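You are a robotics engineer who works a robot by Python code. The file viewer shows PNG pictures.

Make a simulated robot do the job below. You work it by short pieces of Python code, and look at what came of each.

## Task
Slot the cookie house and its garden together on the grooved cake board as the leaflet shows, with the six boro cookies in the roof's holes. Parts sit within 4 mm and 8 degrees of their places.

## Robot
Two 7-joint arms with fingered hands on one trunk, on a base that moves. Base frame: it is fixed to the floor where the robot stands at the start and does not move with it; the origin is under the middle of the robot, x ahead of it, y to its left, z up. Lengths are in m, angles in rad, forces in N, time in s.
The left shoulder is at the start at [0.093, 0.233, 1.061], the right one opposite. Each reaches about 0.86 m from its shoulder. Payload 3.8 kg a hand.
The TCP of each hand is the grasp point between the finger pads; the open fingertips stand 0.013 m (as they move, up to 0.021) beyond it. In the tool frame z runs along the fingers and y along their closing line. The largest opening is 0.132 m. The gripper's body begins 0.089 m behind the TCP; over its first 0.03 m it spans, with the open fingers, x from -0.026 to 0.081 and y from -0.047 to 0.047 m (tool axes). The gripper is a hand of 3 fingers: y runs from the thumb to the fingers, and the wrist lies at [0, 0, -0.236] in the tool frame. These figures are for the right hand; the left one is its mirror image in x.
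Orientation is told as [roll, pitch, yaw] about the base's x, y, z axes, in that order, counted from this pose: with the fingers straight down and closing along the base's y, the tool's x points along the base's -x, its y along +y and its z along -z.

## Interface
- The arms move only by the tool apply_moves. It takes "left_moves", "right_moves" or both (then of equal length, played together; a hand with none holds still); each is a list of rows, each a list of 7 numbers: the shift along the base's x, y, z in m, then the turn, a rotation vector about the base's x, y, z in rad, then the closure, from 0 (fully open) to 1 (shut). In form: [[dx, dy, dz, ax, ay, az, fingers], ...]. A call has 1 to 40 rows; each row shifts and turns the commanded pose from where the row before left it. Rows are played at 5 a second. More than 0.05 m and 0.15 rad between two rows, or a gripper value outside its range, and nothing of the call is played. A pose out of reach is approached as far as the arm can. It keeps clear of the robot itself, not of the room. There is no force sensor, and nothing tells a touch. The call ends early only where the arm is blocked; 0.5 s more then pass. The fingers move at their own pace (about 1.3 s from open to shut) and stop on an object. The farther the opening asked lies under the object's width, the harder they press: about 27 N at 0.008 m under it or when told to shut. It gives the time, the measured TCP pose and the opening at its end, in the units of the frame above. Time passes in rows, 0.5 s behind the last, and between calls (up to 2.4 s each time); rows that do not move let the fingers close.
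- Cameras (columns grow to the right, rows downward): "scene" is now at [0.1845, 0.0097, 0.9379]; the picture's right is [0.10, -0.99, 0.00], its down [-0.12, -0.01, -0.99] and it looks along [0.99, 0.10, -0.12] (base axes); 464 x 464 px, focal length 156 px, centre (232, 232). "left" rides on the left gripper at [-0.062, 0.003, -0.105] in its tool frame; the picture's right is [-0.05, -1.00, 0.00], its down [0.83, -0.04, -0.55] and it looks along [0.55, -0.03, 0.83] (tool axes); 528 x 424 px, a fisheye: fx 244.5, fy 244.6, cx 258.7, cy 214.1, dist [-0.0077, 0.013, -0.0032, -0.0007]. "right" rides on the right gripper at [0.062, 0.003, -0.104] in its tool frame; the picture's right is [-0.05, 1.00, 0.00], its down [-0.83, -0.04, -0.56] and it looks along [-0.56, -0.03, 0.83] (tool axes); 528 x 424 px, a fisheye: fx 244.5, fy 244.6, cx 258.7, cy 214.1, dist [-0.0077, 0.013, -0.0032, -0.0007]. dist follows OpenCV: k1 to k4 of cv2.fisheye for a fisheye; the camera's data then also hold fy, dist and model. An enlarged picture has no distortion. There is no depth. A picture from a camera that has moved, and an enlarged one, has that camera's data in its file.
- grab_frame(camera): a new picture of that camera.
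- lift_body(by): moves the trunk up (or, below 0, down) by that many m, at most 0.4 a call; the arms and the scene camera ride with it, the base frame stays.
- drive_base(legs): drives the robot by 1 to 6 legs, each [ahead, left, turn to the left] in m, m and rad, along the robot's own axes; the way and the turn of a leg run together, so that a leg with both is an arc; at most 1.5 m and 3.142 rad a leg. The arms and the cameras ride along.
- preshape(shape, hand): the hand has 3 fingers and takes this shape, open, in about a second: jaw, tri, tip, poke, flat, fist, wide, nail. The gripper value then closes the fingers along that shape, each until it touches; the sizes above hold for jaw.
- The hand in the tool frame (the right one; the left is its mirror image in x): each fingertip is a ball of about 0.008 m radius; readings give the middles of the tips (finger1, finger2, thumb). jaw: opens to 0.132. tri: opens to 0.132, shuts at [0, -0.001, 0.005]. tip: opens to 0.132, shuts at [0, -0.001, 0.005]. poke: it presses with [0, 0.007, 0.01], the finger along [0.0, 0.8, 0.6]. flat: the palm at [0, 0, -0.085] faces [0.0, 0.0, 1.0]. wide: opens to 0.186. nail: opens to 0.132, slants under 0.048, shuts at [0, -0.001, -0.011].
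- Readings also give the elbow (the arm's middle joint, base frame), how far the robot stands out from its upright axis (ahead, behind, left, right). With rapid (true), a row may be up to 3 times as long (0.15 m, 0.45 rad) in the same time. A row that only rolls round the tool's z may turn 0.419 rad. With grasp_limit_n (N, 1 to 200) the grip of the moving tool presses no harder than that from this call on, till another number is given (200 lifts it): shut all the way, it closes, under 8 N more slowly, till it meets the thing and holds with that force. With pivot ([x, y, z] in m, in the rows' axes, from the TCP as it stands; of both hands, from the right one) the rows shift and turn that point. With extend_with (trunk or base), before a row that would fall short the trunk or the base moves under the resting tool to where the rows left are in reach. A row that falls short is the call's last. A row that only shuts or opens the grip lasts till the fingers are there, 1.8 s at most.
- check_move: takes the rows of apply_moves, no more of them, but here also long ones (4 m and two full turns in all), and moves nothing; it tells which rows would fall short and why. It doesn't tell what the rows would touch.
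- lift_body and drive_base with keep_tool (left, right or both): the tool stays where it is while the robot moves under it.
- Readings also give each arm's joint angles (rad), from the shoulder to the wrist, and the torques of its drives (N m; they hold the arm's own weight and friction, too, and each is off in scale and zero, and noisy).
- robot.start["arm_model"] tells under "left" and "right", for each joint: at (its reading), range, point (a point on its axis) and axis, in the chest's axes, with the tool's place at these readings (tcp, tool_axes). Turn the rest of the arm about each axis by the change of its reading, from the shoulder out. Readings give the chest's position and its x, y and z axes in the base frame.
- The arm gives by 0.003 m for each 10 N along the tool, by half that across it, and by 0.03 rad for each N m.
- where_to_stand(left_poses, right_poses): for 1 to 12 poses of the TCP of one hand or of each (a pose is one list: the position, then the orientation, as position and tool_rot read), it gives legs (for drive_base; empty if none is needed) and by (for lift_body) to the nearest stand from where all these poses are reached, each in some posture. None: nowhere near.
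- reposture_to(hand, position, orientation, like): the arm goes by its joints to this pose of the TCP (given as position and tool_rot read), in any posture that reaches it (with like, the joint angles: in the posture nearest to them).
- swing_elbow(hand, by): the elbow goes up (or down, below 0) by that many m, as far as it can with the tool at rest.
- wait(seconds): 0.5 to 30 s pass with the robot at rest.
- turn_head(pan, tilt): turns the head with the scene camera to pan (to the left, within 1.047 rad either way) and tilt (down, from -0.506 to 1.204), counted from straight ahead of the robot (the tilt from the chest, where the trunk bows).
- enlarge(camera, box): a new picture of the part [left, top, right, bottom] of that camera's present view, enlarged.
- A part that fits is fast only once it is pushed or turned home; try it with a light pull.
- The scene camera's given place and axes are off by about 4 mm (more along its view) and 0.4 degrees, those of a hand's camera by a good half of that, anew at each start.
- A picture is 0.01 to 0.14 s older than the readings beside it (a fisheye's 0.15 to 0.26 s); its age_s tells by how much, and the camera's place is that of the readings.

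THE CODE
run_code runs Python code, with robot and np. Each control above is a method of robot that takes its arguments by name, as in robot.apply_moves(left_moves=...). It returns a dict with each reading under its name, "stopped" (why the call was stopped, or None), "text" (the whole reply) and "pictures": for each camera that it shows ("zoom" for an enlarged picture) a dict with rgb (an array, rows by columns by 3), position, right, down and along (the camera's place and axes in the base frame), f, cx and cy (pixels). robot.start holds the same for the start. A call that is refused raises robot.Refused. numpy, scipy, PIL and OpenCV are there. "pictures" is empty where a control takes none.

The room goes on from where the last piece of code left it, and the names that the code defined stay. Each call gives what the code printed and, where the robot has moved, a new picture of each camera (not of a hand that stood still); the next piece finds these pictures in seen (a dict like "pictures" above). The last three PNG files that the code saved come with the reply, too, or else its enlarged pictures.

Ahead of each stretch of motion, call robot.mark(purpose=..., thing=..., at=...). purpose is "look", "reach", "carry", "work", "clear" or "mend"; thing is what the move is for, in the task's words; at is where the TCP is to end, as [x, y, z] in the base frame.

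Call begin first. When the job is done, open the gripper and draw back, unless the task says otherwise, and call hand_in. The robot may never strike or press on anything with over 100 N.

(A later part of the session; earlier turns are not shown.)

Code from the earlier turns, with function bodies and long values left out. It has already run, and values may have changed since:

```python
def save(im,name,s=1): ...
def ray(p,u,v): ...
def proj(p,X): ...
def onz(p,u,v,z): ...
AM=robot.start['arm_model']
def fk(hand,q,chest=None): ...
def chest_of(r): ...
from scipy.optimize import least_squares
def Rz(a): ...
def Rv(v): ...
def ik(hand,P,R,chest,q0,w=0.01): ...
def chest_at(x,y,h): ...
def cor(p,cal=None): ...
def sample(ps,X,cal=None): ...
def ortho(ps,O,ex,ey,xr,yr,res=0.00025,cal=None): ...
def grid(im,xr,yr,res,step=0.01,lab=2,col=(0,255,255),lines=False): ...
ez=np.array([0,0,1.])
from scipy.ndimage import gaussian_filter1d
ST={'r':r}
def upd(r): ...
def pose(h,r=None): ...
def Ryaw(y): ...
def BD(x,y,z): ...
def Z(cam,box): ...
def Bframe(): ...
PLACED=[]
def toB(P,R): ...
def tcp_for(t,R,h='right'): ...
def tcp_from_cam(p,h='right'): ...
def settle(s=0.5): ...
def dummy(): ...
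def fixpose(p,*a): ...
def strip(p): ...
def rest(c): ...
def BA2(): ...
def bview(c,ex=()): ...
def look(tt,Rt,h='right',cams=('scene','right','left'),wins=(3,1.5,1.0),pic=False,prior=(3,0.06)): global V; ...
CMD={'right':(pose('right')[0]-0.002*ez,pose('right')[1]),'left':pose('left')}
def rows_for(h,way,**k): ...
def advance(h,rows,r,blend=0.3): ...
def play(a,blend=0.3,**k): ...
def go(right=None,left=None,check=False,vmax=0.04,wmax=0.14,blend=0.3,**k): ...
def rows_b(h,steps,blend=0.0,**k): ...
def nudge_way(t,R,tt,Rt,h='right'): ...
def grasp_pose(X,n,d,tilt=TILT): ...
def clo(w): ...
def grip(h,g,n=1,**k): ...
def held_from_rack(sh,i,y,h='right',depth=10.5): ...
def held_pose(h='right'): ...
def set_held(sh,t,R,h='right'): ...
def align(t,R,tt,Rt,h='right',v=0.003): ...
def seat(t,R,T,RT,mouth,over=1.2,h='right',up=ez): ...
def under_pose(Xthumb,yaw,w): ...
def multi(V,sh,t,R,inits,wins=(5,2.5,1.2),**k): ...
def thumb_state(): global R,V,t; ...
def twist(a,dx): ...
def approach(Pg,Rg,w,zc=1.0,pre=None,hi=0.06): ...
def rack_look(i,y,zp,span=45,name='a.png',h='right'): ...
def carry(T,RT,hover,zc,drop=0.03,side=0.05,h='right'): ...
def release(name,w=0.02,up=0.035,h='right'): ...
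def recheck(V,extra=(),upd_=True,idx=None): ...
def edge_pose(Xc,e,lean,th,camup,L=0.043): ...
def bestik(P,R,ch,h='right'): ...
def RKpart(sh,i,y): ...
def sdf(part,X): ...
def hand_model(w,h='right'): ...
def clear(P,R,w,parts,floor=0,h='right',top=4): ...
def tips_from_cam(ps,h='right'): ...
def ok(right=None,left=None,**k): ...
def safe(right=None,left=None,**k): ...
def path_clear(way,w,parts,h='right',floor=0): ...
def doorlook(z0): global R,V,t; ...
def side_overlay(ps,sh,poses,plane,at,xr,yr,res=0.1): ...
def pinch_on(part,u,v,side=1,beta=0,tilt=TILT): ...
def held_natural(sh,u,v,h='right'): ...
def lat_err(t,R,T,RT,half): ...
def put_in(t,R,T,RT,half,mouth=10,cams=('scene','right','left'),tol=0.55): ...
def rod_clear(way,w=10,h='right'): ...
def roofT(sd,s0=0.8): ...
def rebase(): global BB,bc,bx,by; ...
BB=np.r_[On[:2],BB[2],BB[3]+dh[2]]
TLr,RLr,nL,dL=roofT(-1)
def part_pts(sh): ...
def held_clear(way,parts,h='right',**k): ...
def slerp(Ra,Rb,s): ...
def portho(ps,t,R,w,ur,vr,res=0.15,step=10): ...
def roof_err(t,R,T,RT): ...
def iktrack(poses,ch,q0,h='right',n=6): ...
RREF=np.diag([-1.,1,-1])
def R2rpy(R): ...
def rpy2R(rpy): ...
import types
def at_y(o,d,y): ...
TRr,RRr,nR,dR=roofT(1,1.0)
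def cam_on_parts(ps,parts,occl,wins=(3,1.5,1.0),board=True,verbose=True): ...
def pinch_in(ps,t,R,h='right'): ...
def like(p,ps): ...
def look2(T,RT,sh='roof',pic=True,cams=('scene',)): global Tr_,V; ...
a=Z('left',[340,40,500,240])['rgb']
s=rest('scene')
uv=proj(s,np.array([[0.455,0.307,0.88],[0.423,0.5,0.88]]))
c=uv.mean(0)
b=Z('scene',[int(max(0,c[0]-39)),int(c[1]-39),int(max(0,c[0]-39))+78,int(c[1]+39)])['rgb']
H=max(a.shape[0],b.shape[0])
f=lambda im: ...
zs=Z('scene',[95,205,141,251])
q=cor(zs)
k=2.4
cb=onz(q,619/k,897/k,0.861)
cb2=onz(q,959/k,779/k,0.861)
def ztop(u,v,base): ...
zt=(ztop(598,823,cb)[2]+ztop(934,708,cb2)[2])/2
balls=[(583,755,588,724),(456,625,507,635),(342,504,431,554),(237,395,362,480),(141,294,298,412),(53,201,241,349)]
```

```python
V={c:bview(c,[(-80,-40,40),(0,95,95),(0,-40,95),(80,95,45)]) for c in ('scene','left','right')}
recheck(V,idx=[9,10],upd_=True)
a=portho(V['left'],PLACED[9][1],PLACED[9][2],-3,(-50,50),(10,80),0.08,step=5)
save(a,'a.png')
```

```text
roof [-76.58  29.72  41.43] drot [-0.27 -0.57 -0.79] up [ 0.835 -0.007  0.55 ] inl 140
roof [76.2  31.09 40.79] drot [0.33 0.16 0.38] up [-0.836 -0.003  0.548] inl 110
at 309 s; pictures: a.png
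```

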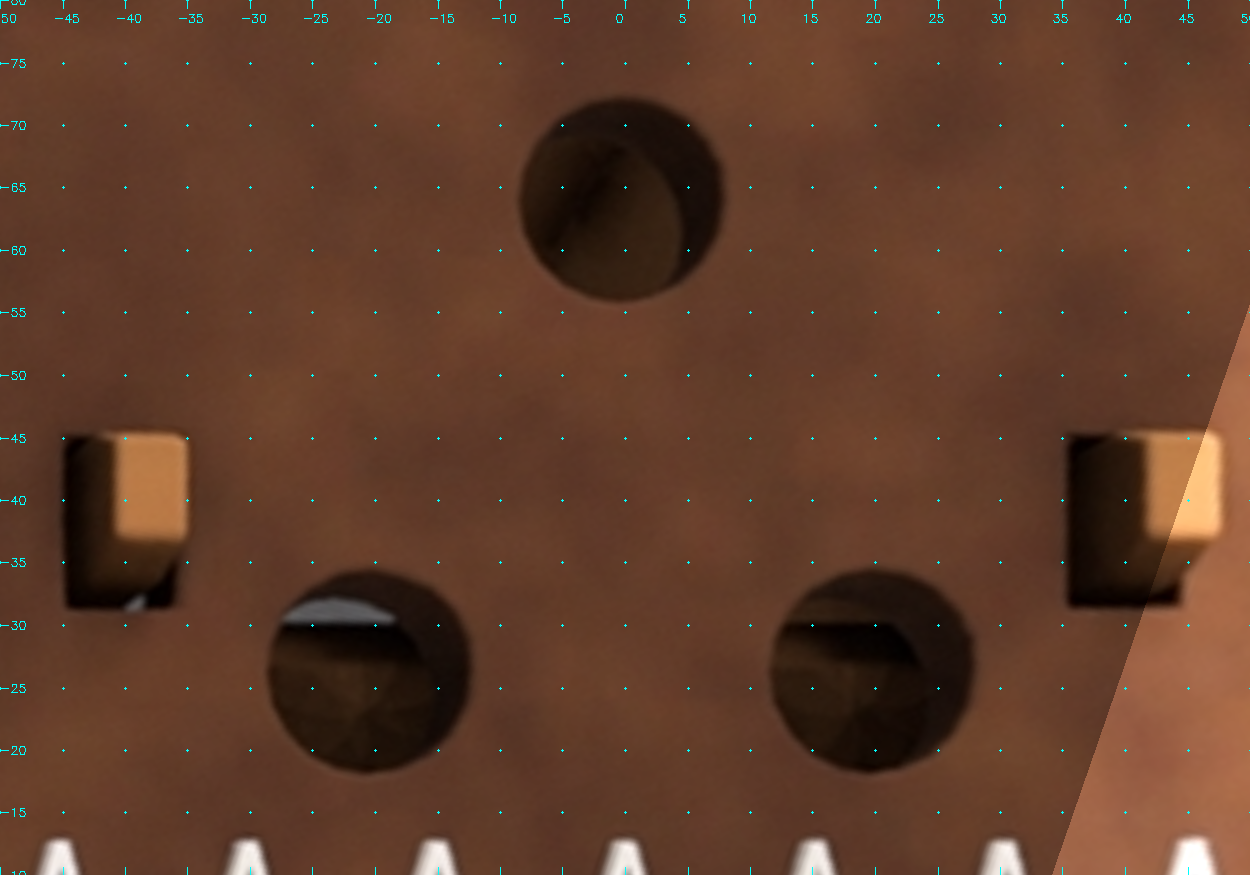

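```python
RB=8.5
def holes():
    out={}
    for nm,k,sg in (('L',9,-1),('R',10,1)):
        _,t_,R_=PLACED[k]; n=R_[:,2]*np.sign(R_[2,2])
        for hn,(u,v) in (('f',(-20,26)),('b',(20,26)),('t',(0,63.8))):
            out[nm+hn]=(t_+R_@[u,v,0]+n*(3+np.sqrt(max(RB**2-8.1**2,0))),n)
    return out
PLACED[9]=('roof',np.array([-75.8,29.8,41.5]),Rv(np.radians(-0.5)*np.array([0,1.,0]))@RLr)
PLACED[10]=('roof',np.array([76.7,30.8,40.8]),Rv(np.radians(0.7)*np.array([0,1.,0]))@RRr)
HO=holes()
for k,v in HO.items(): print(k,np.round(v[0],1))
BT=np.array([0,2.6,7.0])
chL=chest_of(ST['r']); qL=np.array(ST['r']['left_joint angles']); print(AM['left']['range'])
def Rtilt(yaw,a,b):
    """board frame: hand leaning with its wrist toward +x by a and toward +y by b"""
    return Rv([-b,a,0])@Rz(yaw-BB[3])@RREF
Rb_=toB(np.zeros(3),Ryaw(2.23))[1]; print(np.round(Rb_,2), np.round(Bframe()[1],2))
```

```text
Lf [-56.9   9.8  60.2]
Lb [-56.9  49.8  60.2]
Lt [-25.1  29.8  80.7]
Rf [57.9 10.8 59.6]
Rb [57.9 50.8 59.6]
Rt [26.2 30.8 80.1]
[[-1.15192, 2.96706], [-0.40143, 2.56563], [-2.56563, 2.56563], [0.03491, 2.51327], [-2.86234, 2.86234], [-2.00713, 2.00713], [-3.00197, 3.00197]]
[[ 0.95  0.31  0.  ]
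 [ 0.31 -0.95  0.  ]
 [ 0.    0.   -1.  ]] [[ 0.34  0.94  0.  ]
 [-0.94  0.34  0.  ]
 [ 0.    0.    1.  ]]
at 309 s; pictures: none, as the robot has not moved
```

```python
O,M=Bframe()
def Rlean(yaw,a,b):
    """world orientation: yaw about z, then the wrist leaning by a toward board +x and by b toward board +y"""
    return Rv(M@np.array([-b,a,0]))@Ryaw(yaw)
HM={w:hand_model(w,'left') for w in (11,18)}
def ball_clear(C,Rw,others,w=18):
    nm,X,rad=HM[w]; Rb=M.T@Rw; W=C+(X-BT)@Rb.T
    d=np.min([sdf(p,W) for p in (PLACED[2],PLACED[3],PLACED[9],PLACED[10],PLACED[5],PLACED[6],PLACED[7],PLACED[8])]+[np.linalg.norm(W-b,axis=1)-RB for b in others],axis=0)-rad
    tip=np.array([n_[-1]=='d' for n_ in nm])&(X[:,2]>-3)
    return d[tip].min(),d[~tip].min()
import time; t0=time.time(); SOL={}
for key,(C,n) in HO.items():
    sg=np.sign(n[0]); others=[v[0] for k,v in HO.items() if k!=key]; res=[]
    for a in (0.15,0.3,0.45):
        for b in (0,-0.2):
            for yaw in np.arange(0.4,4.4,0.2):
                Rw=Rlean(yaw,sg*a,b)
                for dz in np.arange(3,12.1,1):
                    c1,c2=ball_clear(C+dz*ez,Rw,others)
                    if c1>1.0 and c2>3: res.append((dz,a,b,round(yaw,1),round(c1,1),round(c2,1))); break
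    SOL[key]=res
    best={}
    for x in res: best.setdefault((x[1],x[2]),[]).append(x)
    print(key)
    for kk,v in best.items(): m=min(x[0] for x in v); print('  ',kk,m,[x[3] for x in v if x[0]==m],'+1:',[x[3] for x in v if x[0]==m+1])
print(time.time()-t0)
```

```text
Lf
   (0.15, 0) 12.0 [np.float64(1.4)] +1: []
   (0.3, 0) 11.0 [np.float64(1.2), np.float64(1.4), np.float64(2.4)] +1: [np.float64(0.4), np.float64(0.6), np.float64(1.6), np.float64(2.2), np.float64(2.6), np.float64(2.8), np.float64(3.8), np.float64(4.0), np.float64(4.2)]
   (0.3, -0.2) 10.0 [np.float64(0.8), np.float64(1.0)] +1: [np.float64(0.6)]
   (0.45, 0) 8.0 [np.float64(0.4), np.float64(0.6), np.float64(1.0), np.float64(2.4), np.float64(3.8), np.float64(4.0)] +1: [np.float64(0.8), np.float64(3.6), np.float64(4.2)]
   (0.45, -0.2) 8.0 [np.float64(0.4), np.float64(0.6), np.float64(0.8), np.float64(4.2)] +1: [np.float64(1.0), np.float64(4.0)]
Lb
   (0.15, 0) 12.0 [np.float64(1.8), np.float64(2.0)] +1: []
   (0.15, -0.2) 11.0 [np.float64(1.0), np.float64(1.4)] +1: [np.float64(1.2)]
   (0.3, 0) 10.0 [np.float64(2.0)] +1: [np.float64(0.8), np.float64(1.8), np.float64(2.2), np.float64(3.2)]
   (0.3, -0.2) 9.0 [np.float64(0.8), np.float64(1.0)] +1: [np.float64(1.2)]
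   (0.45, 0) 8.0 [np.float64(0.4), np.float64(2.0), np.float64(2.2), np.float64(2.4), np.float64(2.6), np.float64(3.0)] +1: [np.float64(2.8)]
   (0.45, -0.2) 8.0 [np.float64(0.4), np.float64(4.2)] +1: [np.float64(1.0), np.float64(4.0)]
Lt
   (0.15, 0) 9.0 [np.float64(1.6)] +1: [np.float64(1.4)]
   (0.15, -0.2) 10.0 [np.float64(1.2)] +1: [np.float64(1.0), np.float64(1.4)]
   (0.3, 0) 8.0 [np.float64(1.4), np.float64(1.6)] +1: [np.float64(1.8)]
   (0.3, -0.2) 8.0 [np.float64(1.0)] +1: [np.float64(0.8)]
   (0.45, 0) 7.0 [np.float64(1.0), np.float64(1.2), np.float64(1.4), np.float64(1.6), np.float64(1.8)] +1: [np.float64(0.4), np.float64(0.6), np.float64(0.8), np.float64(2.0), np.float64(2.2), np.float64(2.4), np.float64(2.6), np.float64(2.8), np.float64(3.0), np.float64(3.2), np.float64(3.4), np.float64(3.6), np.float64(3.8), np.float64(4.0), np.float64(4.2)]
   (0.45, -0.2) 8.0 [np.float64(0.4), np.float64(0.6), np.float64(0.8), np.float64(4.2)] +1: [np.float64(1.0), np.float64(4.0)]
Rf
   (0.15, 0) 12.0 [np.float64(2.4)] +1: []
   (0.3, 0) 10.0 [np.float64(2.6)] +1: [np.float64(1.6), np.float64(4.0)]
   (0.3, -0.2) 10.0 [np.float64(2.8), np.float64(3.2)] +1: [np.float64(3.0)]
   (0.45, 0) 8.0 [np.float64(1.4), np.float64(1.6), np.float64(2.8), np.float64(3.2), np.float64(3.4), np.float64(3.6), np.float64(3.8), np.float64(4.0)] +1: [np.float64(3.0)]
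   (0.45, -0.2) 8.0 [np.float64(3.2), np.float64(3.4)] +1: [np.float64(2.8), np.float64(3.0), np.float64(3.6)]
Rb
   (0.15, 0) 11.0 [np.float64(2.0)] +1: []
   (0.15, -0.2) 12.0 [np.float64(2.4), np.float64(2.8), np.float64(3.0)] +1: []
   (0.3, 0) 10.0 [np.float64(1.8)] +1: [np.float64(1.6), np.float64(2.0), np.float64(3.0)]
   (0.3, -0.2) 9.0 [np.float64(3.0)] +1: [np.float64(2.8), np.float64(3.2)]
   (0.45, 0) 7.0 [np.float64(4.2)] +1: [np.float64(1.4), np.float64(1.6), np.float64(1.8), np.float64(3.4)]
   (0.45, -0.2) 9.0 [np.float64(2.8), np.float64(3.4), np.float64(3.6)] +1: [np.float64(1.2), np.float64(2.6)]
Rt
   (0.15, 0) 10.0 [np.float64(2.2), np.float64(2.4)] +1: [np.float64(2.0)]
   (0.15, -0.2) 10.0 [np.float64(2.6)] +1: [np.float64(2.8)]
   (0.3, 0) 8.0 [np.float64(2.2), np.float64(2.4)] +1: [np.float64(2.0), np.float64(2.6)]
   (0.3, -0.2) 9.0 [np.float64(2.8), np.float64(3.0)] +1: [np.float64(2.6), np.float64(3.2)]
   (0.45, 0) 7.0 [np.float64(2.0), np.float64(2.2), np.float64(2.4), np.float64(2.6), np.float64(4.2)] +1: [np.float64(0.4), np.float64(0.6), np.float64(1.4), np.float64(1.6), np.float64(1.8), np.float64(2.8), np.float64(3.0), np.float64(3.2), np.float64(3.4), np.float64(3.6), np.float64(3.8), np.float64(4.0)]
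   (0.45, -0.2) 8.0 [np.float64(3.2), np.float64(3.4)] +1: [np.float64(2.8), np.float64(3.0), np.float64(3.6), np.float64(3.8)]
32.18268299102783
at 309 s; pictures: none, as the robot has not moved
```

```python
BT=np.array([0,2.6,8.2])
def tcp_ball(C,Rw): return BD(*C)-Rw@BT/1000
for key,(C,n) in HO.items():
    sg=np.sign(n[0]); others=[v[0] for k,v in HO.items() if k!=key]; print(key)
    for a,b in ((0.56,0),(0.45,0),(0.45,-0.12),(0.35,0),(0.35,-0.15)):
        row=[]
        for yaw in np.arange(1.0,4.01,0.2):
            Rw=Rlean(yaw,sg*a,b)
            for dz in np.arange(2,12.1,0.5):
                c1,c2=ball_clear(C+dz*ez,Rw,others)
                if c1>0.7 and c2>3: break
            q,e,er,m=ik('left',tcp_ball(C+dz*ez,Rw),Rw,chL,qL,w=0.003)
            row.append((dz,round(float(yaw),1),round(float(m),2) if e<5e-4 else -round(float(e),3)))
        m_=min(x[0] for x in row); print('  ',a,b,[(float(x[0]),x[1],x[2]) for x in row if x[0]<=m_+0.5])
```

```text
Lf
   0.56 0 [(3.5, 1.0, 0.9), (4.0, 2.4, 0.89), (4.0, 3.8, 0.37), (4.0, 4.0, 0.28)]
   0.45 0 [(5.5, 1.0, 0.94)]
   0.45 -0.12 [(5.5, 1.0, 0.81)]
   0.35 0 [(7.5, 1.2, 0.91)]
   0.35 -0.15 [(6.5, 1.0, 0.83)]
Lb
   0.56 0 [(4.0, 2.0, 1.02), (4.0, 2.2, 1.02), (4.0, 2.4, 1.03), (4.0, 2.6, 1.04), (4.0, 2.8, 1.06), (4.0, 3.0, 0.96)]
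   0.45 0 [(5.5, 2.0, 0.94), (6.0, 2.2, 0.95)]
   0.45 -0.12 [(5.5, 1.0, 0.99)]
   0.35 0 [(7.5, 2.0, 0.88), (8.0, 2.2, 0.88)]
   0.35 -0.15 [(6.5, 1.0, 0.96)]
Lt
   0.56 0 [(3.5, 1.0, 1.02), (3.5, 1.2, 1.02), (4.0, 1.4, 1.02), (4.0, 1.6, 1.02), (4.0, 1.8, 1.02), (4.0, 2.0, 1.02), (4.0, 2.2, 1.03), (4.0, 2.4, 1.04), (4.0, 2.6, 1.04), (4.0, 2.8, 1.03), (4.0, 3.0, 0.85), (4.0, 3.2, 0.71), (4.0, 3.4, 0.6), (4.0, 3.6, 0.54), (4.0, 3.8, 0.44), (4.0, 4.0, 0.33)]
   0.45 0 [(5.0, 1.2, 0.94), (4.5, 1.4, 0.94), (4.5, 1.6, 0.94), (5.0, 1.8, 0.94)]
   0.45 -0.12 [(5.5, 1.0, 0.97), (6.0, 1.2, 0.97)]
   0.35 0 [(6.0, 1.4, 0.87), (5.5, 1.6, 0.87)]
   0.35 -0.15 [(5.5, 1.0, 0.94)]
Rf
   0.56 0 [(4.0, 1.4, -0.012), (4.0, 1.6, -0.012), (3.5, 2.8, -0.012), (3.5, 3.0, -0.012), (3.5, 3.2, -0.012), (3.5, 3.4, -0.012), (3.5, 3.6, -0.012), (3.5, 3.8, -0.012), (3.5, 4.0, -0.012)]
   0.45 0 [(6.0, 1.6, -0.009), (5.5, 2.8, -0.009), (6.0, 3.2, -0.009), (6.0, 3.4, -0.009), (6.0, 3.6, -0.009), (6.0, 3.8, -0.009), (6.0, 4.0, -0.009)]
   0.45 -0.12 [(5.5, 2.8, -0.006), (5.0, 3.0, -0.006), (5.5, 3.2, -0.006)]
   0.35 0 [(8.5, 1.4, -0.007), (8.0, 1.6, -0.007), (8.0, 2.6, -0.006), (8.5, 3.2, -0.006), (8.5, 3.4, -0.006), (8.5, 3.6, -0.006), (8.5, 3.8, -0.006), (8.0, 4.0, -0.006)]
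   0.35 -0.15 [(6.0, 2.8, -0.003)]
Rb
   0.56 0 [(4.0, 1.0, -0.016), (4.0, 1.2, -0.016), (4.0, 1.4, -0.016), (4.0, 1.6, -0.016), (4.0, 1.8, -0.016)]
   0.45 0 [(6.5, 1.0, -0.013), (6.5, 1.2, -0.013), (6.5, 1.4, -0.013), (6.0, 1.6, -0.013), (6.0, 1.8, -0.013), (6.5, 3.4, -0.013)]
   0.45 -0.12 [(7.0, 1.0, -0.01), (7.0, 1.2, -0.01), (7.0, 2.2, -0.01), (7.0, 2.4, -0.01), (6.5, 2.8, -0.01)]
   0.35 0 [(8.0, 1.6, -0.011), (7.5, 1.8, -0.011), (8.0, 3.0, -0.01)]
   0.35 -0.15 [(6.5, 3.0, -0.006)]
Rt
   0.56 0 [(4.0, 1.0, -0.011), (4.0, 1.2, -0.011), (4.0, 1.4, -0.011), (4.0, 1.6, -0.011), (4.0, 1.8, -0.011), (4.0, 2.0, -0.01), (4.0, 2.2, -0.01), (4.0, 2.4, -0.01), (3.5, 2.6, -0.01), (3.5, 2.8, -0.01), (3.5, 3.0, -0.01), (3.5, 3.2, -0.01), (3.5, 3.4, -0.01), (3.5, 3.6, -0.01), (3.5, 3.8, -0.01), (3.5, 4.0, -0.01)]
   0.45 0 [(5.0, 2.2, -0.008), (4.5, 2.4, -0.007), (5.0, 2.6, -0.007)]
   0.45 -0.12 [(5.5, 2.8, -0.004), (5.0, 3.0, -0.004), (5.5, 3.2, -0.004)]
   0.35 0 [(6.0, 2.2, -0.005), (5.5, 2.4, -0.005)]
   0.35 -0.15 [(6.0, 2.8, -0.001), (6.5, 3.0, -0.001)]
at 309 s; pictures: none, as the robot has not moved
```

```python
pl=rest('left'); im=grid(ortho([pl],[0,0,0.861],np.array([1.,0,0]),np.array([0,1.,0]),(0.0,0.65),(-0.65,0.05),0.001),(0.0,0.65),(-0.65,0.05),0.001,step=0.05,lab=2); save(im,'a.png')
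print(robot.start['stands out'])
CK=[np.array([0.4507,0.308,0.8775])+i*np.array([-0.0066,0.0387,0]) for i in range(6)]
for stand in ((0.30,-0.32,0.0),(0.31,-0.33,-0.05),(0.29,-0.33,-0.12)):
    chN=chest_at(*stand); print(stand,np.round(fk('left',qL,chN)[2][1],3))
    for key,a,b,yaw in (('Rb',0.45,-0.12,2.8),('Rb',0.56,0,1.8),('Rf',0.56,0,2.8),('Rt',0.56,0,2.6),('Lf',-0.56,0,2.4),('Lb',-0.56,0,2.4)):
        Rw=Rlean(yaw,a,b); q,e,er,m=ik('left',tcp_ball(HO[key][0]+5*ez,Rw),Rw,chN,qL,w=0.003); print('  ',key,a,np.round(q,2),round(e,4),round(er,3))
    for i in (0,5):
        Rw=Ryaw(3.0); q,e,er,m=ik('left',CK[i]+0.008*ez,Rw,chN,qL,w=0.003); print('   ball',i,np.round(q,2),round(e,4),round(er,3))
```

```text
[0.591, 0.28, 0.376, 0.554]
Traceback (most recent call last):
  File "code177", line 6, in <module>
    chN=chest_at(*stand); print(stand,np.round(fk('left',qL,chN)[2][1],3))
  File "code8", line 13, in chest_at
    def chest_at(x,y,h): return np.array([x,y,0])+Rz(h)@c1,Rz(h)@A1
                                                  ~~~~~^~~
ValueError: matmul: Input operand 1 does not have enough dimensions (has 0, gufunc core with signature (n?,k),(k,m?)->(n?,m?) requires 1)
at 309 s; pictures: a.png
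```

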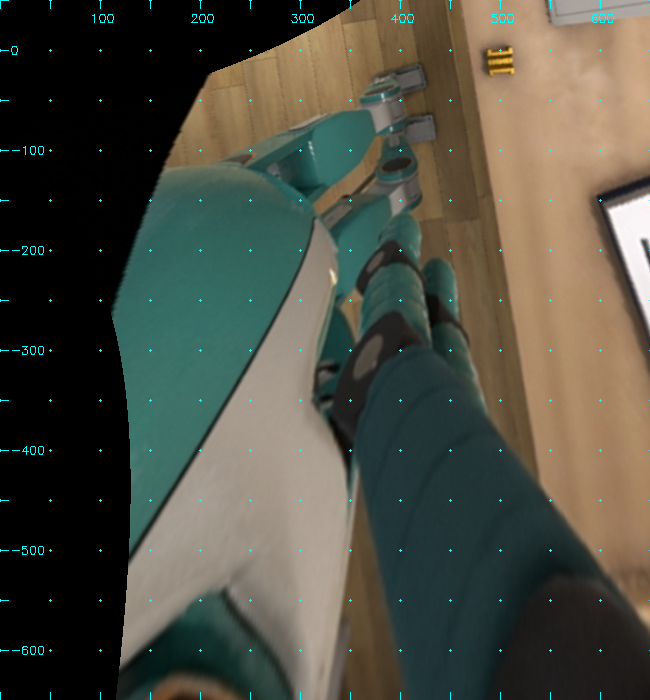

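```python
def _deps(code):
    s_=set(code.co_names)
    for c_ in code.co_consts:
        if isinstance(c_,types.CodeType): s_|=_deps(c_)
    return s_
import dis
def _gl(code):
    s_={i.argval for i in dis.get_instructions(code) if i.opname=='LOAD_GLOBAL'}
    for c_ in code.co_consts:
        if isinstance(c_,types.CodeType): s_|=_gl(c_)
    return s_
dep={}
for n_,f_ in list(globals().items()):
    if isinstance(f_,types.FunctionType) and f_.__globals__ is globals():
        for g_ in _gl(f_.__code__):
            if g_ in globals() and not isinstance(globals()[g_],(types.FunctionType,types.ModuleType,type)): dep.setdefault(g_,[]).append(n_)
for k_,v_ in sorted(dep.items()): print(k_,v_[:6])
r=ST['r']; _x,_y,_h=r['robot x, y, heading']; _c,_A=chest_of(r); CHC=Rz(-_h)@(_c-[_x,_y,0]); CHA=Rz(-_h)@_A
def chest_at(x,y,h): return np.array([x,y,0])+Rz(h)@CHC,Rz(h)@CHA
for stand in ((0.30,-0.32,0.0),(0.31,-0.33,-0.05),(0.29,-0.33,-0.12)):
    chN=chest_at(*stand); print(stand,np.round(fk('left',qL,chN)[2][1],3))
    for key,a,b,yaw in (('Rb',0.45,-0.12,2.8),('Rb',0.56,0,1.8),('Rf',0.56,0,2.8),('Rt',0.56,0,2.6),('Lf',-0.56,0,2.4),('Lb',-0.56,0,2.4)):
        Rw=Rlean(yaw,a,b); q,e,er,m=ik('left',tcp_ball(HO[key][0]+5*ez,Rw),Rw,chN,qL,w=0.003); print('  ',key,a,np.round(q,2),round(e,4),round(er,3))
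    for i in (0,5):
        Rw=Ryaw(3.0); q,e,er,m=ik('left',CK[i]+0.008*ez,Rw,chN,qL,w=0.003); print('   ball',i,np.round(q,2),round(e,4),round(er,3))
dummy()
```

```text
A1 ['chest_at']
AL ['roofT']
AM ['fk', 'ik']
BB ['BA', 'BD', 'rel_board', 'Bframe', 'pnp', 'BA2']
BT ['ball_clear', 'tcp_ball']
CAL ['cor', 'BA', 'pnp', 'BA2']
CMD ['rows_for', 'set_held', 'held_pose', 'advance', 'nudge_way', 'held_from_rack']
EXTRA ['BA']
GR ['board_edges', 'BA', 'pnp', 'BA2', 'cam_on_parts']
GRIP ['rows_for', 'rows_b', 'advance']
H ['f']
HELD ['set_held', 'held_pose', 'tcp_for', 'look', 'held_from_rack', 'held_natural']
HM ['ball_clear']
LAST ['track', 'overlay', 'multi', 'recheck']
M ['Rlean', 'ball_clear']
MOUNT ['tcp_from_cam']
P0 ['twist']
PINCH ['grasp_pose', 'held_natural', 'pinch_in']
PIXOFF ['sample']
PLACED ['track', 'recheck', 'look2', 'holes', 'ball_clear']
Pg ['rack_look']
R ['thumb_state']
RB ['holes', 'ball_clear']
RO ['RK', 'rel_rack', 'rack_look']
RREF ['rpy2R', 'R2rpy', 'Rtilt']
RT ['thumb_state']
Rh0 ['twist']
SH ['hits', 'sil_points', 'track', 'overlay', 'look', 'sdf']
ST ['upd', 'pose', 'thumb_state', 'tips_from_cam', 'doorlook']
T ['thumb_state']
TILT ['held_natural']
Tr_ ['like', 'look2']
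V ['look', 'thumb_state', 'doorlook', 'look2']
VIEWS ['BA', 'BA2']
Xb ['twist']
al ['under_pose']
bc ['bview', 'rebase']
bx ['twist', 'carry']
c1 ['chest_at']
cams ['BA', 'BA2']
ez ['RK', 'BD', 'Bframe', 'overlay', 'partR', 'rack_look']
hp ['look2']
k ['ztop']
names ['BA']
q ['ztop']
qR ['bestik']
robot ['Z', 'G', 'go', 'settle', 'play', 'release']
rod ['rod_clear', 'held_clear']
rx ['RK', 'rel_rack', 'rack_look', 'approach', 'carry']
ry ['RK', 'rel_rack', 'rack_look', 'held_from_rack', 'RKpart']
t ['thumb_state']
(0.3, -0.32, 0.0) [ 0.329 -0.082  1.204]
   Rb 0.45 [ 1.99  0.22 -1.92  0.98 -1.18  1.6   2.25] 0.0 0.0
   Rb 0.56 [ 1.88  0.03 -1.89  0.54 -1.2   1.84  1.01] 0.0 0.0
   Rf 0.56 [ 1.99  0.12 -1.97  0.87 -1.03  1.73  2.2 ] 0.0 0.0
   Rt 0.56 [ 2.03  0.24 -1.98  0.99 -1.03  1.71  1.98] 0.0 0.0
   Lf -0.56 [ 1.24  1.31 -1.14  2.11 -1.53  0.9   1.88] 0.0 0.0
   Lb -0.56 [ 1.31  1.28 -1.21  1.96 -1.42  0.89  1.73] 0.0 0.0
   ball 0 [ 0.44  2.25 -1.37  1.9  -0.86  0.59  0.9 ] 0.0 0.0
   ball 5 [ 0.04  1.86 -1.1   0.86 -0.41  1.06  0.22] 0.0 0.0
(0.31, -0.33, -0.05) [ 0.351 -0.094  1.204]
   Rb 0.45 [ 2.01  0.34 -1.95  1.17 -1.16  1.56  2.34] 0.0 0.0
   Rb 0.56 [ 1.94  0.21 -1.95  0.85 -1.1   1.75  1.16] 0.0 0.0
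   Rf 0.56 [ 2.02  0.24 -2.    1.07 -0.99  1.66  2.29] 0.0 0.0
   Rt 0.56 [ 2.05  0.36 -2.    1.17 -1.02  1.66  2.07] 0.0 0.0
   Lf -0.56 [ 1.09  1.4  -1.    2.19 -1.54  0.92  1.89] 0.0 0.0
   Lb -0.56 [ 1.21  1.39 -1.14  2.04 -1.42  0.88  1.74] 0.0 0.0
   ball 0 [ 0.31  2.29 -1.42  1.88 -0.59  0.51  0.63] 0.0 0.0
   ball 5 [-0.05  1.85 -1.21  0.79 -0.19  1.07  0.08] 0.0 0.0
(0.29, -0.33, -0.12) [ 0.347 -0.097  1.204]
   Rb 0.45 [ 1.98  0.42 -1.95  1.16 -1.18  1.57  2.33] 0.0 0.0
   Rb 0.56 [ 1.91  0.28 -1.96  0.84 -1.11  1.75  1.14] 0.0 0.0
   Rf 0.56 [ 1.99  0.32 -2.01  1.07 -1.01  1.67  2.28] 0.0 0.0
   Rt 0.56 [ 2.02  0.43 -2.    1.17 -1.04  1.67  2.06] 0.0 0.0
   Lf -0.56 [ 1.02  1.46 -0.95  2.17 -1.52  0.91  1.87] 0.0 0.0
   Lb -0.56 [ 1.16  1.46 -1.1   2.03 -1.4   0.87  1.72] 0.0 0.0
   ball 0 [ 0.22  2.31 -1.44  1.87 -0.37  0.48  0.46] 0.0 0.0
   ball 5 [-0.13  1.84 -1.3   0.76 -0.01  1.08  0.02] 0.0 0.0
at 309 s; pictures: a.png
```

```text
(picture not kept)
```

```python
tx,ty,th=0.298,-0.325,-0.04; _x,_y,_h=ST['r']['robot x, y, heading']
dl=Rz(-(_h+th)/2)@np.array([tx-_x,ty-_y,0]); print(dl,th-_h)
robot.mark(purpose='reach',thing='boro cookies',at=list(CK[0]))
r=upd(robot.drive_base(legs=[[float(dl[0]),float(dl[1]),float(th-_h)]],keep_tool='right')); print(r['stopped'],r['robot x, y, heading'],r['chest position'])
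for h in ('left','right'): CMD[h]=pose(h)
print(r['left_position'],r['left_tool_rot'],r['right_position'],r['right_joint angles'])
On,dh=rebase(); dummy()
```

```text
[ 0.0609 -0.0389  0.    ] -0.244
None [0.3, -0.323, -0.045] [0.284, -0.3196, 1.1818]
[0.6193, -0.1323, 1.0391] [0.0, -0.003, 1.986] [0.6897, -0.8132, 0.9935] [1.997, 1.669, -2.089, 1.637, -1.143, 1.274, 1.546]
board moved [ 0.46  0.9  -0.05] [-0.2 -0.1  0. ]
at 312 s; pictures: scene, left, a.png
```

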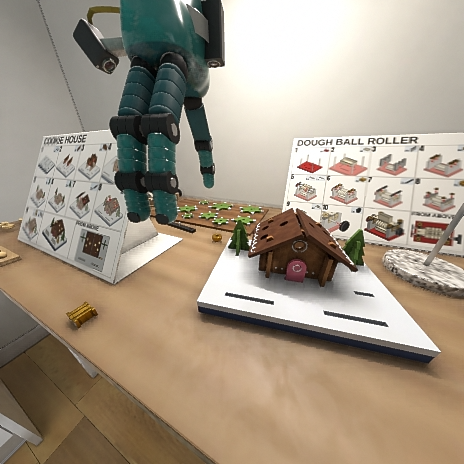

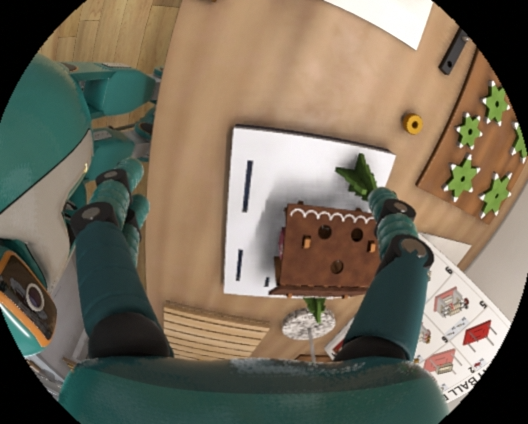

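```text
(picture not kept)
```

```python
HP=[(-80,-40,40),(0,95,95),(0,-40,95),(80,95,45),(80,-40,45)]
V={c:bview(c,HP) for c in ('scene','left','right')}
recheck(V,idx=[9,10],upd_=True); HO=holes()
for k_,v_ in HO.items(): print(k_,np.round(v_[0],1))
LF0,LF1=np.array([0.552,0.023,0.861]),np.array([0.485,0.475,0.861])
sc=cor(rest('scene'))
print('leaflet foot',np.round(onz(sc,112,284,0.861),3),np.round(onz(sc,16,238,0.861),3))
LFu=(LF1-LF0)/np.linalg.norm(LF1-LF0); LFh=np.cross(LFu,ez); LFv=LFh*0.125+ez*0.27; LFv/=np.linalg.norm(LFv); LFn=np.cross(LFv,LFu); print(LFh,LFn, proj(sc,LF0+0.298*LFv),proj(sc,LF1+0.298*LFv))
def leaf_clear(way,w=20,h='left',**k):
    P,R=CMD[h]; nm,X,rad=hand_model(w,h); best=9
    for rw in rows_for(h,way,**k):
        P=P+np.array(rw[:3]); R=Rv(np.array(rw[3:6]))@R; W=P+X@R.T/1000-LF0
        a,b,c=W@LFu,W@LFv,W@LFn
        d=np.sqrt(np.maximum(np.maximum(-a,a-0.457),0)**2+np.maximum(b-0.3,0)**2+np.maximum(c*np.sign(LFn@-LFh),0)**2)-rad/1000; best=min(best,d.min())
    return round(best*1000)
YP=2.25; RP=Ryaw(YP); BTm=BT/1000
Phov=CK[0]-RP@BTm+0.04*ez
way=[(np.array([0.50,-0.02,1.02]),slerp(CMD['left'][1],RP,0.4),clo(0.07),0.048),(Phov+np.array([0,-0.07,0.045]),RP,clo(0.035),0.048),(Phov,RP,clo(0.026),0.025)]
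print(ok(left=way),leaf_clear(way,100),leaf_clear(way,26)); dummy()
```

```text
roof [-75.81  29.9   42.07] drot [-0.13  0.57 -0.15] up [ 0.847 -0.001  0.532] inl 114
roof [76.72 30.76 40.71] drot [-0.01  0.36  0.14] up [-0.836 -0.002  0.549] inl 124
Lf [-56.8   9.9  60.7]
Lb [-56.7  49.9  60.6]
Lt [-24.7  29.9  80.7]
Rf [58.1 10.7 59.6]
Rb [58.  50.7 59.6]
Rt [26.4 30.6 80.4]
leaflet foot [0.55  0.027 0.861] [0.481 0.462 0.861]
[ 0.9892  0.1466 -0.    ] [-0.8977 -0.1331  0.4201] [[137.3549 118.4195]] [[ 28.5442 133.5067]]
14 left hand would fall short: row 2, 3, 4 (row 2: joint 4, 6 at its end (1 is at the shoulder); short by 0.009 m and 0.0 rad; another posture of the arm reaches the last pose; with extend_with the robot looks for a place from which the rows are in reach)
False 22 46
at 312 s; pictures: scene, a.png
```

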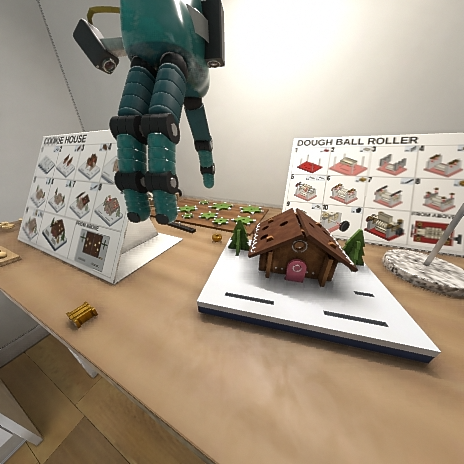

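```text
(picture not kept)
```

```python
def Rl(yaw,ang,dirn):
    d=np.array([np.cos(dirn),np.sin(dirn),0]); return Rv(ang*np.cross(ez,d))@Ryaw(yaw)
def W2(yaw=2.2): return (np.array([0.54,0.025,0.995]),Rl(yaw,0.42,0.7))
def W3(yaw=2.25): return (np.array([0.478,0.18,0.965]),Rl(yaw,0.2,0.9))
way=[(np.array([0.585,-0.06,1.02]),Rl(2.1,0.25,0.6),clo(0.08),0.045),(*W2(),clo(0.05),0.048),(*W3(),clo(0.03),0.048),(Phov+0.012*ez-np.array([0,0.02,0]),RP,clo(0.026),0.04),(Phov,RP,clo(0.026),0.015)]
print(ok(left=way),leaf_clear(way,70),leaf_clear(way,26))
chL=chest_of(ST['r']); q_=np.array(ST['r']['left_joint angles'])
for w_ in way: q_,e,er,m=ik('left',w_[0],w_[1],chL,q_,w=0.003); print(np.round(q_,2),round(m,2),np.round(fk('left',q_,chL)[2][3],2))
```

```text
14 every row is in reach
True 0 10
[ 1.55  1.68 -1.31  2.31 -1.08  1.43  1.5 ] 0.21 [0.45 0.21 1.28]
[ 0.28  2.05 -0.35  2.19 -0.85  1.31  1.05] 0.33 [0.36 0.21 1.32]
[ 0.94  2.38 -1.41  2.16 -1.01  1.08  0.55] 0.18 [0.26 0.18 1.36]
[ 0.63  2.41 -1.48  1.98 -0.88  0.71  0.16] 0.15 [0.28 0.17 1.39]
[ 0.54  2.36 -1.46  1.9  -0.78  0.68  0.06] 0.2 [0.3  0.17 1.38]
at 312 s; pictures: scene
```

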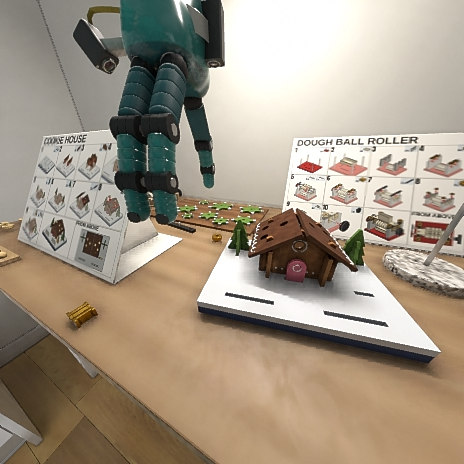

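```python
z1=Z('scene',[10,110,130,290]); save(z1,'a.png',2); print(z1['rgb'].shape)
```

```text
(464, 464, 3)
at 312 s; pictures: a.png
```

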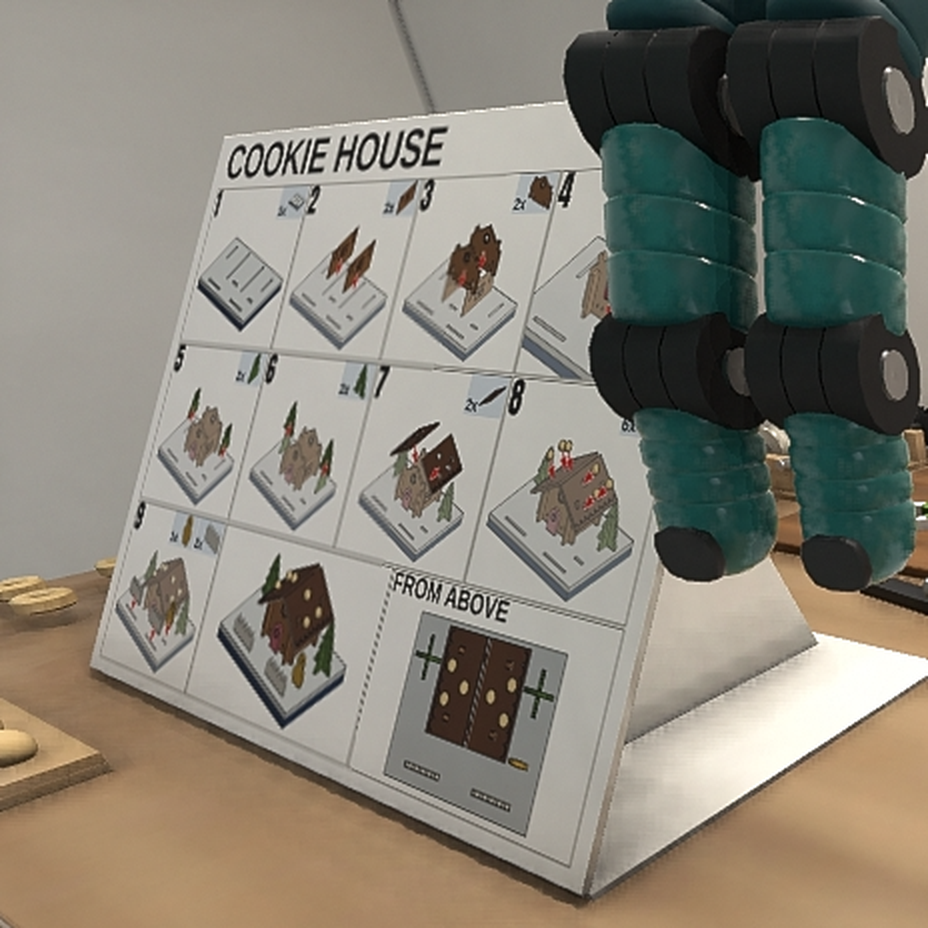

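```python
zq=cor(z1); LF0=onz(zq,586/2,893/2,0.864); LF1=onz(zq,90/2,668/2,0.864); print(LF0,LF1,np.linalg.norm(LF1-LF0))
LFu=(LF1-LF0)/np.linalg.norm(LF1-LF0); LFh=np.cross(LFu,ez)
def onplane(p,u,v,X0,n): o,d=ray(p,u,v); return o+d*((X0-o)@n)/(d@n)
top=onplane(zq,224/2,136/2,LF1,LFu); mid=onplane(zq,654/2,520/2,LF0,LFu)
print((top-LF1)@LFh,top[2],np.degrees(np.arctan2((top-LF1)@LFh,top[2]-0.864)),np.degrees(np.arctan2((mid-LF0)@LFh,mid[2]-0.864)))
LFv=(top-LF1)/np.linalg.norm(top-LF1); LFn=np.cross(LFv,LFu); LFH=np.linalg.norm(top-LF1); LFL=np.linalg.norm(LF1-LF0); LFn*=np.sign(LFn@-LFh)
def leaf_pose(P,R,w=20,h='left'):
    nm,X,rad=hand_model(w,h); X=np.vstack([X,[[45*(1 if h=='left' else -1),0,-135]]]); rad=np.r_[rad,16]; nm=nm+['box']
    W=P+X@R.T/1000-LF0; a,b,c=W@LFu,W@LFv,W@LFn
    d=np.sqrt(np.maximum(np.maximum(-a,a-LFL),0)**2+np.maximum(b-LFH,0)**2+np.maximum(c,0)**2)*1000-rad; i=np.argmin(d); return round(float(d[i])),nm[i]
def leaf_clear(way,w=20,h='left',**k):
    P,R=CMD[h]; best=(999,'')
    for rw in rows_for(h,way,**k):
        P=P+np.array(rw[:3]); R=Rv(np.array(rw[3:6]))@R; best=min(best,leaf_pose(P,R,w,h))
    return best
SHL=fk('left',q_,chL)[2][1]; print(SHL)
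for bear in (0.1,0.3,0.5,0.7,0.9):
    out=[]
    for lean in (0,0.2,0.4,0.6):
        for zt_ in (0.96,1.02):
            Rw=Rl(2.25,lean,bear); dz=zt_+0.236*np.cos(lean)-SHL[2]; rr_=np.sqrt(0.305**2-dz**2)
            P_=SHL+np.array([np.cos(bear),np.sin(bear),0])*(rr_-0.236*np.sin(lean)); P_[2]=zt_
            out.append((lean,zt_,np.round(P_[:2],3).tolist(),leaf_pose(P_,Rw)))
    print(bear,sorted(out,key=lambda x:-x[3][0])[:4])
dummy()
```

```text
[0.5521 0.0221 0.864 ] [0.4818 0.4333 0.864 ] 0.4171418255715555
0.15000277297735173 1.1242657699814456 29.956766042252244 27.437774335187687
[ 0.3251 -0.0791  1.1806]
0.1 [(0.6, 1.02, [0.494, -0.062], (98, 'tp')), (0.4, 1.02, [0.532, -0.058], (79, 'tp')), (0.6, 0.96, [0.495, -0.062], (72, 'tp')), (0.2, 1.02, [0.574, -0.054], (61, 'tp'))]
0.3 [(0.6, 1.02, [0.487, -0.029], (82, 'wrist')), (0.4, 1.02, [0.524, -0.018], (62, 'tp')), (0.6, 0.96, [0.488, -0.029], (47, 'wrist')), (0.2, 1.02, [0.564, -0.005], (35, 'tp'))]
0.5 [(0.6, 1.02, [0.474, 0.002], (90, 'wrist')), (0.4, 1.02, [0.507, 0.021], (70, 'tp')), (0.6, 0.96, [0.475, 0.003], (57, 'wrist')), (0.2, 1.02, [0.544, 0.041], (45, 'tp'))]
0.7 [(0.6, 1.02, [0.455, 0.03], (106, 'tp')), (0.4, 1.02, [0.484, 0.055], (85, 'tp')), (0.6, 0.96, [0.456, 0.031], (75, 'tp')), (0.2, 1.02, [0.516, 0.082], (63, 'tp'))]
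0.9 [(0.6, 1.02, [0.431, 0.054], (125, 'tp')), (0.4, 1.02, [0.454, 0.084], (108, 'tp')), (0.6, 0.96, [0.431, 0.055], (94, 'tp')), (0.2, 1.02, [0.48, 0.117], (90, 'tp'))]
at 312 s; pictures: a.png
```

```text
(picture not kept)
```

```python
def W2(yaw=2.2): return (np.array([0.528,0.015,1.01]),Rl(yaw,0.4,0.5))
def W3(yaw=2.25): return (np.array([0.478,0.17,0.975]),Rl(yaw,0.2,0.9))
way=[(np.array([0.575,-0.065,1.025]),Rl(2.1,0.25,0.3),clo(0.08),0.045),(*W2(),clo(0.05),0.048),(*W3(),clo(0.03),0.048),(Phov+0.012*ez-np.array([0,0.02,0]),RP,clo(0.024),0.04),(Phov,RP,clo(0.024),0.015)]
lc=leaf_clear(way,70); print(lc,leaf_clear(way,26)); assert lc[0]>20
robot.mark(purpose='reach',thing='boro cookie',at=list(CK[0]-RP@BTm))
safe(left=way); r=settle()
pl=rest('left'); uv=proj(cor(pl),CK[0])[0]; print(uv)
zb=Z('left',[int(uv[0]-60),int(uv[1]-60),int(uv[0]+60),int(uv[1]+60)]); save(zb,'a.png',1.5)
```

```text
(30, 'td') (43, 'tp')
14 every row is in reach
left meas-cmd [-2.  -0.3  0.3] [-9.  2. -5.] w 0.023 q [ 1.54  2.44 -2.01  1.87 -1.33  1.1   0.34] 
[254.491  160.8151]
at 316 s; pictures: scene, left, a.png
```

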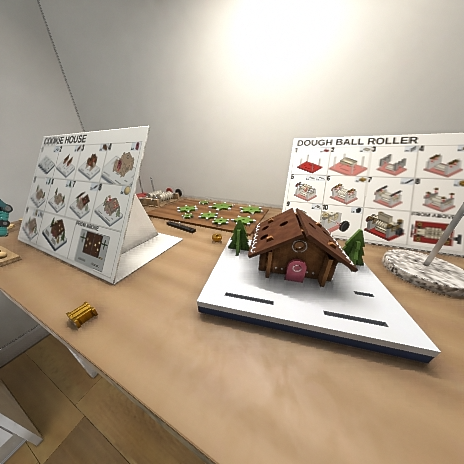

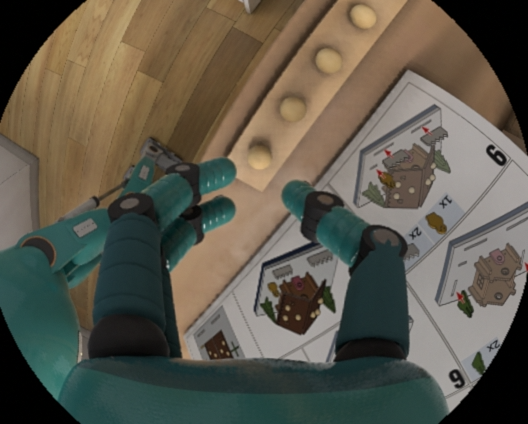

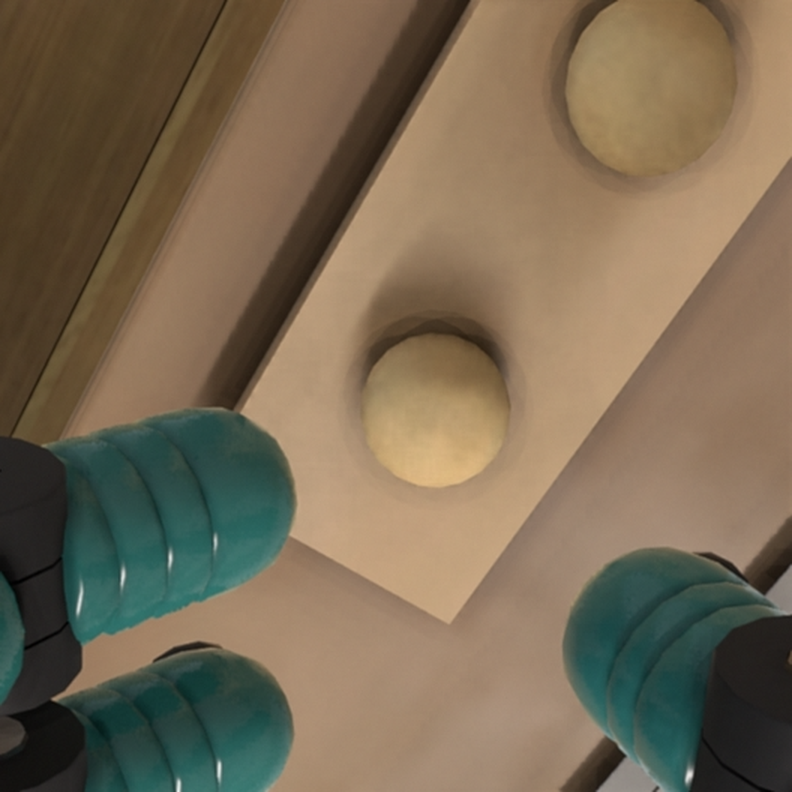

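```python
def ballfit(ps,X0,r0=0.0085,span=0.45,it=3,show=False):
    """cone fitted to a ball's outline: returns camera place, direction, angular radius, inliers"""
    o=cor(ps[0])['position']; d=(X0-o)/np.linalg.norm(X0-o); ang=np.arcsin(r0/np.linalg.norm(X0-o))
    for sp in (span,0.25,0.14)[3-it:]:
        e1=np.cross(d,[0.3,0.5,0.1]); e1/=np.linalg.norm(e1); e2=np.cross(d,e1)
        th=np.linspace(0,2*np.pi,72,endpoint=False); rr=ang*np.linspace(1-sp,1+sp,int(sp*300))
        def dirs(th_,rr_): return d*np.cos(rr_)[...,None]+np.sin(rr_)[...,None]*(np.cos(th_)[...,None]*e1+np.sin(th_)[...,None]*e2)
        im=np.mean([sample(ps,o+0.2*dirs((th+dt)[:,None]+0*rr[None],rr[None]+0*th[:,None])).astype(float) for dt in (-0.025,0,0.025)],0)
        g=np.linalg.norm(gaussian_filter1d(im,2.0,axis=1,order=1),axis=2)
        ch_=im/(im.sum(2,keepdims=True)+1)*255; g=g+2.0*np.linalg.norm(gaussian_filter1d(ch_,2.5,axis=1,order=1),axis=2)
        g[:,:3]=0; g[:,-3:]=0; kk=g.argmax(1); D=dirs(th,rr[kk]); st=g.max(1)
        inner=im[np.arange(72),np.maximum(kk-9,0)]; good=(st>0.8)&(inner[:,0]>inner[:,2]*1.12)&(inner[:,0]>inner[:,1]*0.98)&(inner[:,1]>inner[:,0]*0.72)
        if good.sum()<10: return None
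        def fr(x): dd=d+x[0]*e1+x[1]*e2; dd/=np.linalg.norm(dd); return (np.arccos(np.clip(D[good]@dd,-1,1))-x[2])/ang
        best=None; rng=np.random.default_rng(0); A_=np.c_[D[good]@e1,D[good]@e2]
        for _ in range(150):
            i=rng.choice(len(A_),3,replace=False); Mx=np.c_[2*A_[i],np.ones(3)]
            if abs(np.linalg.det(Mx))<1e-9: continue
            sl=np.linalg.solve(Mx,(A_[i]**2).sum(1)); x=np.r_[sl[:2],np.sqrt(max(sl[2]+sl[:2]@sl[:2],1e-9))]
            if not 0.8<x[2]/ang<1.25: continue
            sc_=(np.abs(fr(x))<0.015).sum()
            if best is None or sc_>best[0]: best=(sc_,x)
        if best is None: return None
        x=least_squares(fr,best[1],loss='cauchy',f_scale=0.01,x_scale=ang*0.1).x; ni=int((np.abs(fr(x))<0.02).sum())
        d=d+x[0]*e1+x[1]*e2; d/=np.linalg.norm(d); ang=x[2]
    return o,d,ang,ni
def ballzoom(cam,X,base=None):
    b=base or rest(cam); uv=proj(cor(b),X)[0]; hs=44 if cam!='scene' else 39; H_,W_=b['rgb'].shape[:2]
    x0=int(np.clip(uv[0]-hs,0,W_-2*hs)); y0=int(np.clip(uv[1]-hs,0,H_-2*hs)); return [Z(cam,[x0,y0,x0+2*hs,y0+2*hs])]
def cross2(a,b):
    A_=np.zeros((3,3)); B_=np.zeros(3)
    for o,d in (a[:2],b[:2]): Mx=np.eye(3)-np.outer(d,d); A_+=Mx; B_+=Mx@o
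    X=np.linalg.solve(A_,B_); return X,np.linalg.norm(np.cross(X-a[0],a[1]))*2
for i in range(4):
    fl=ballfit(ballzoom('left',CK[i],pl),CK[i]+np.array([0.002,0.002,0])); fs=ballfit([zs],CK[i])
    if fl is None or fs is None: print(i,fl,fs); continue
    X,e=cross2(fl,fs); print(i,np.round(X,4),'miss',round(e*1000,1),'r left',round(1000*np.linalg.norm(X-fl[0])*np.sin(fl[2]),2),fl[3],'r scene',round(1000*np.linalg.norm(X-fs[0])*np.sin(fs[2]),2),fs[3],'z if r=8.5',round((fl[0]+fl[1]*0.0085/np.sin(fl[2]))[2],4))
dummy()
```

```text
0 [0.4517 0.3116 0.8749] miss 1.5 r left 8.36 69 r scene 8.38 50 z if r=8.5 0.8724
1 [0.4451 0.3509 0.8749] miss 1.6 r left 8.37 70 r scene 8.42 51 z if r=8.5 0.8726
2 [0.4385 0.3903 0.8749] miss 1.5 r left 8.35 68 r scene 8.39 50 z if r=8.5 0.8723
3 [0.432  0.4297 0.8749] miss 1.6 r left 8.37 67 r scene 8.39 50 z if r=8.5 0.8726
at 316 s; pictures: a.png
```

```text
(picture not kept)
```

```python
RB=8.38; HO=holes()
CK=[np.array([0.4517,0.3116,0.8749])+i*np.array([-0.00657,0.03937,0]) for i in range(6)]
def ball_tool(X0=None,base=None,show=False):
    """the ball in the left tool's frame (mm), from the hand camera alone"""
    b=base or rest('left'); Pc_,Rc_=tcp_from_cam(b,'left')
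    if X0 is None: X0=Pc_+Rc_@BT/1000
    ps=ballzoom('left',X0,b); f_=ballfit(ps,X0,RB/1000)
    if show: save(ps[0],'a.png')
    if f_ is None: return None,None,0
    X=f_[0]+f_[1]*RB/1000/np.sin(f_[2]); return Rc_.T@(X-Pc_)*1000,X,f_[3]
BT=np.array([0,2.5,8.9])
bt,X,ni=ball_tool(CK[0],pl); print(np.round(bt,2),np.round(X,4),ni)
Pc,Rc=CMD['left']; Pm,Rm=pose('left'); d=Rm@(bt-BT)/1000; print(np.round(d*1000,1), np.round(Rm[:,2],3), ST['r']['left_fingertips'])
safe(left=[(Pc+d+0.012*ez,RP,None,0.012),(Pc+d+0.002*ez,None,None,0.005)],blend=0); r=settle()
bt,X,ni=ball_tool(show=True); print(np.round(bt,2),np.round(X,4),ni)
```

```text
[-3.41 -2.23 51.01] [0.4525 0.3115 0.8747] 71
[  1.5   5.5 -42.1] [-0.    -0.003 -1.   ] [[-0.0115, 0.0192, 0.0049], [0.0126, 0.02, 0.005], [0.0003, -0.021, 0.0039]]
5 every row is in reach
left meas-cmd [-0.2  2.  -0.7] [-1.  1. -2.] w 0.0228 q [ 1.48  2.34 -2.11  1.83 -1.31  0.92  0.33] 
[ 0.89  3.47 11.24] [0.4508 0.3126 0.8747] 71
at 318 s; pictures: scene, left, a.png
```

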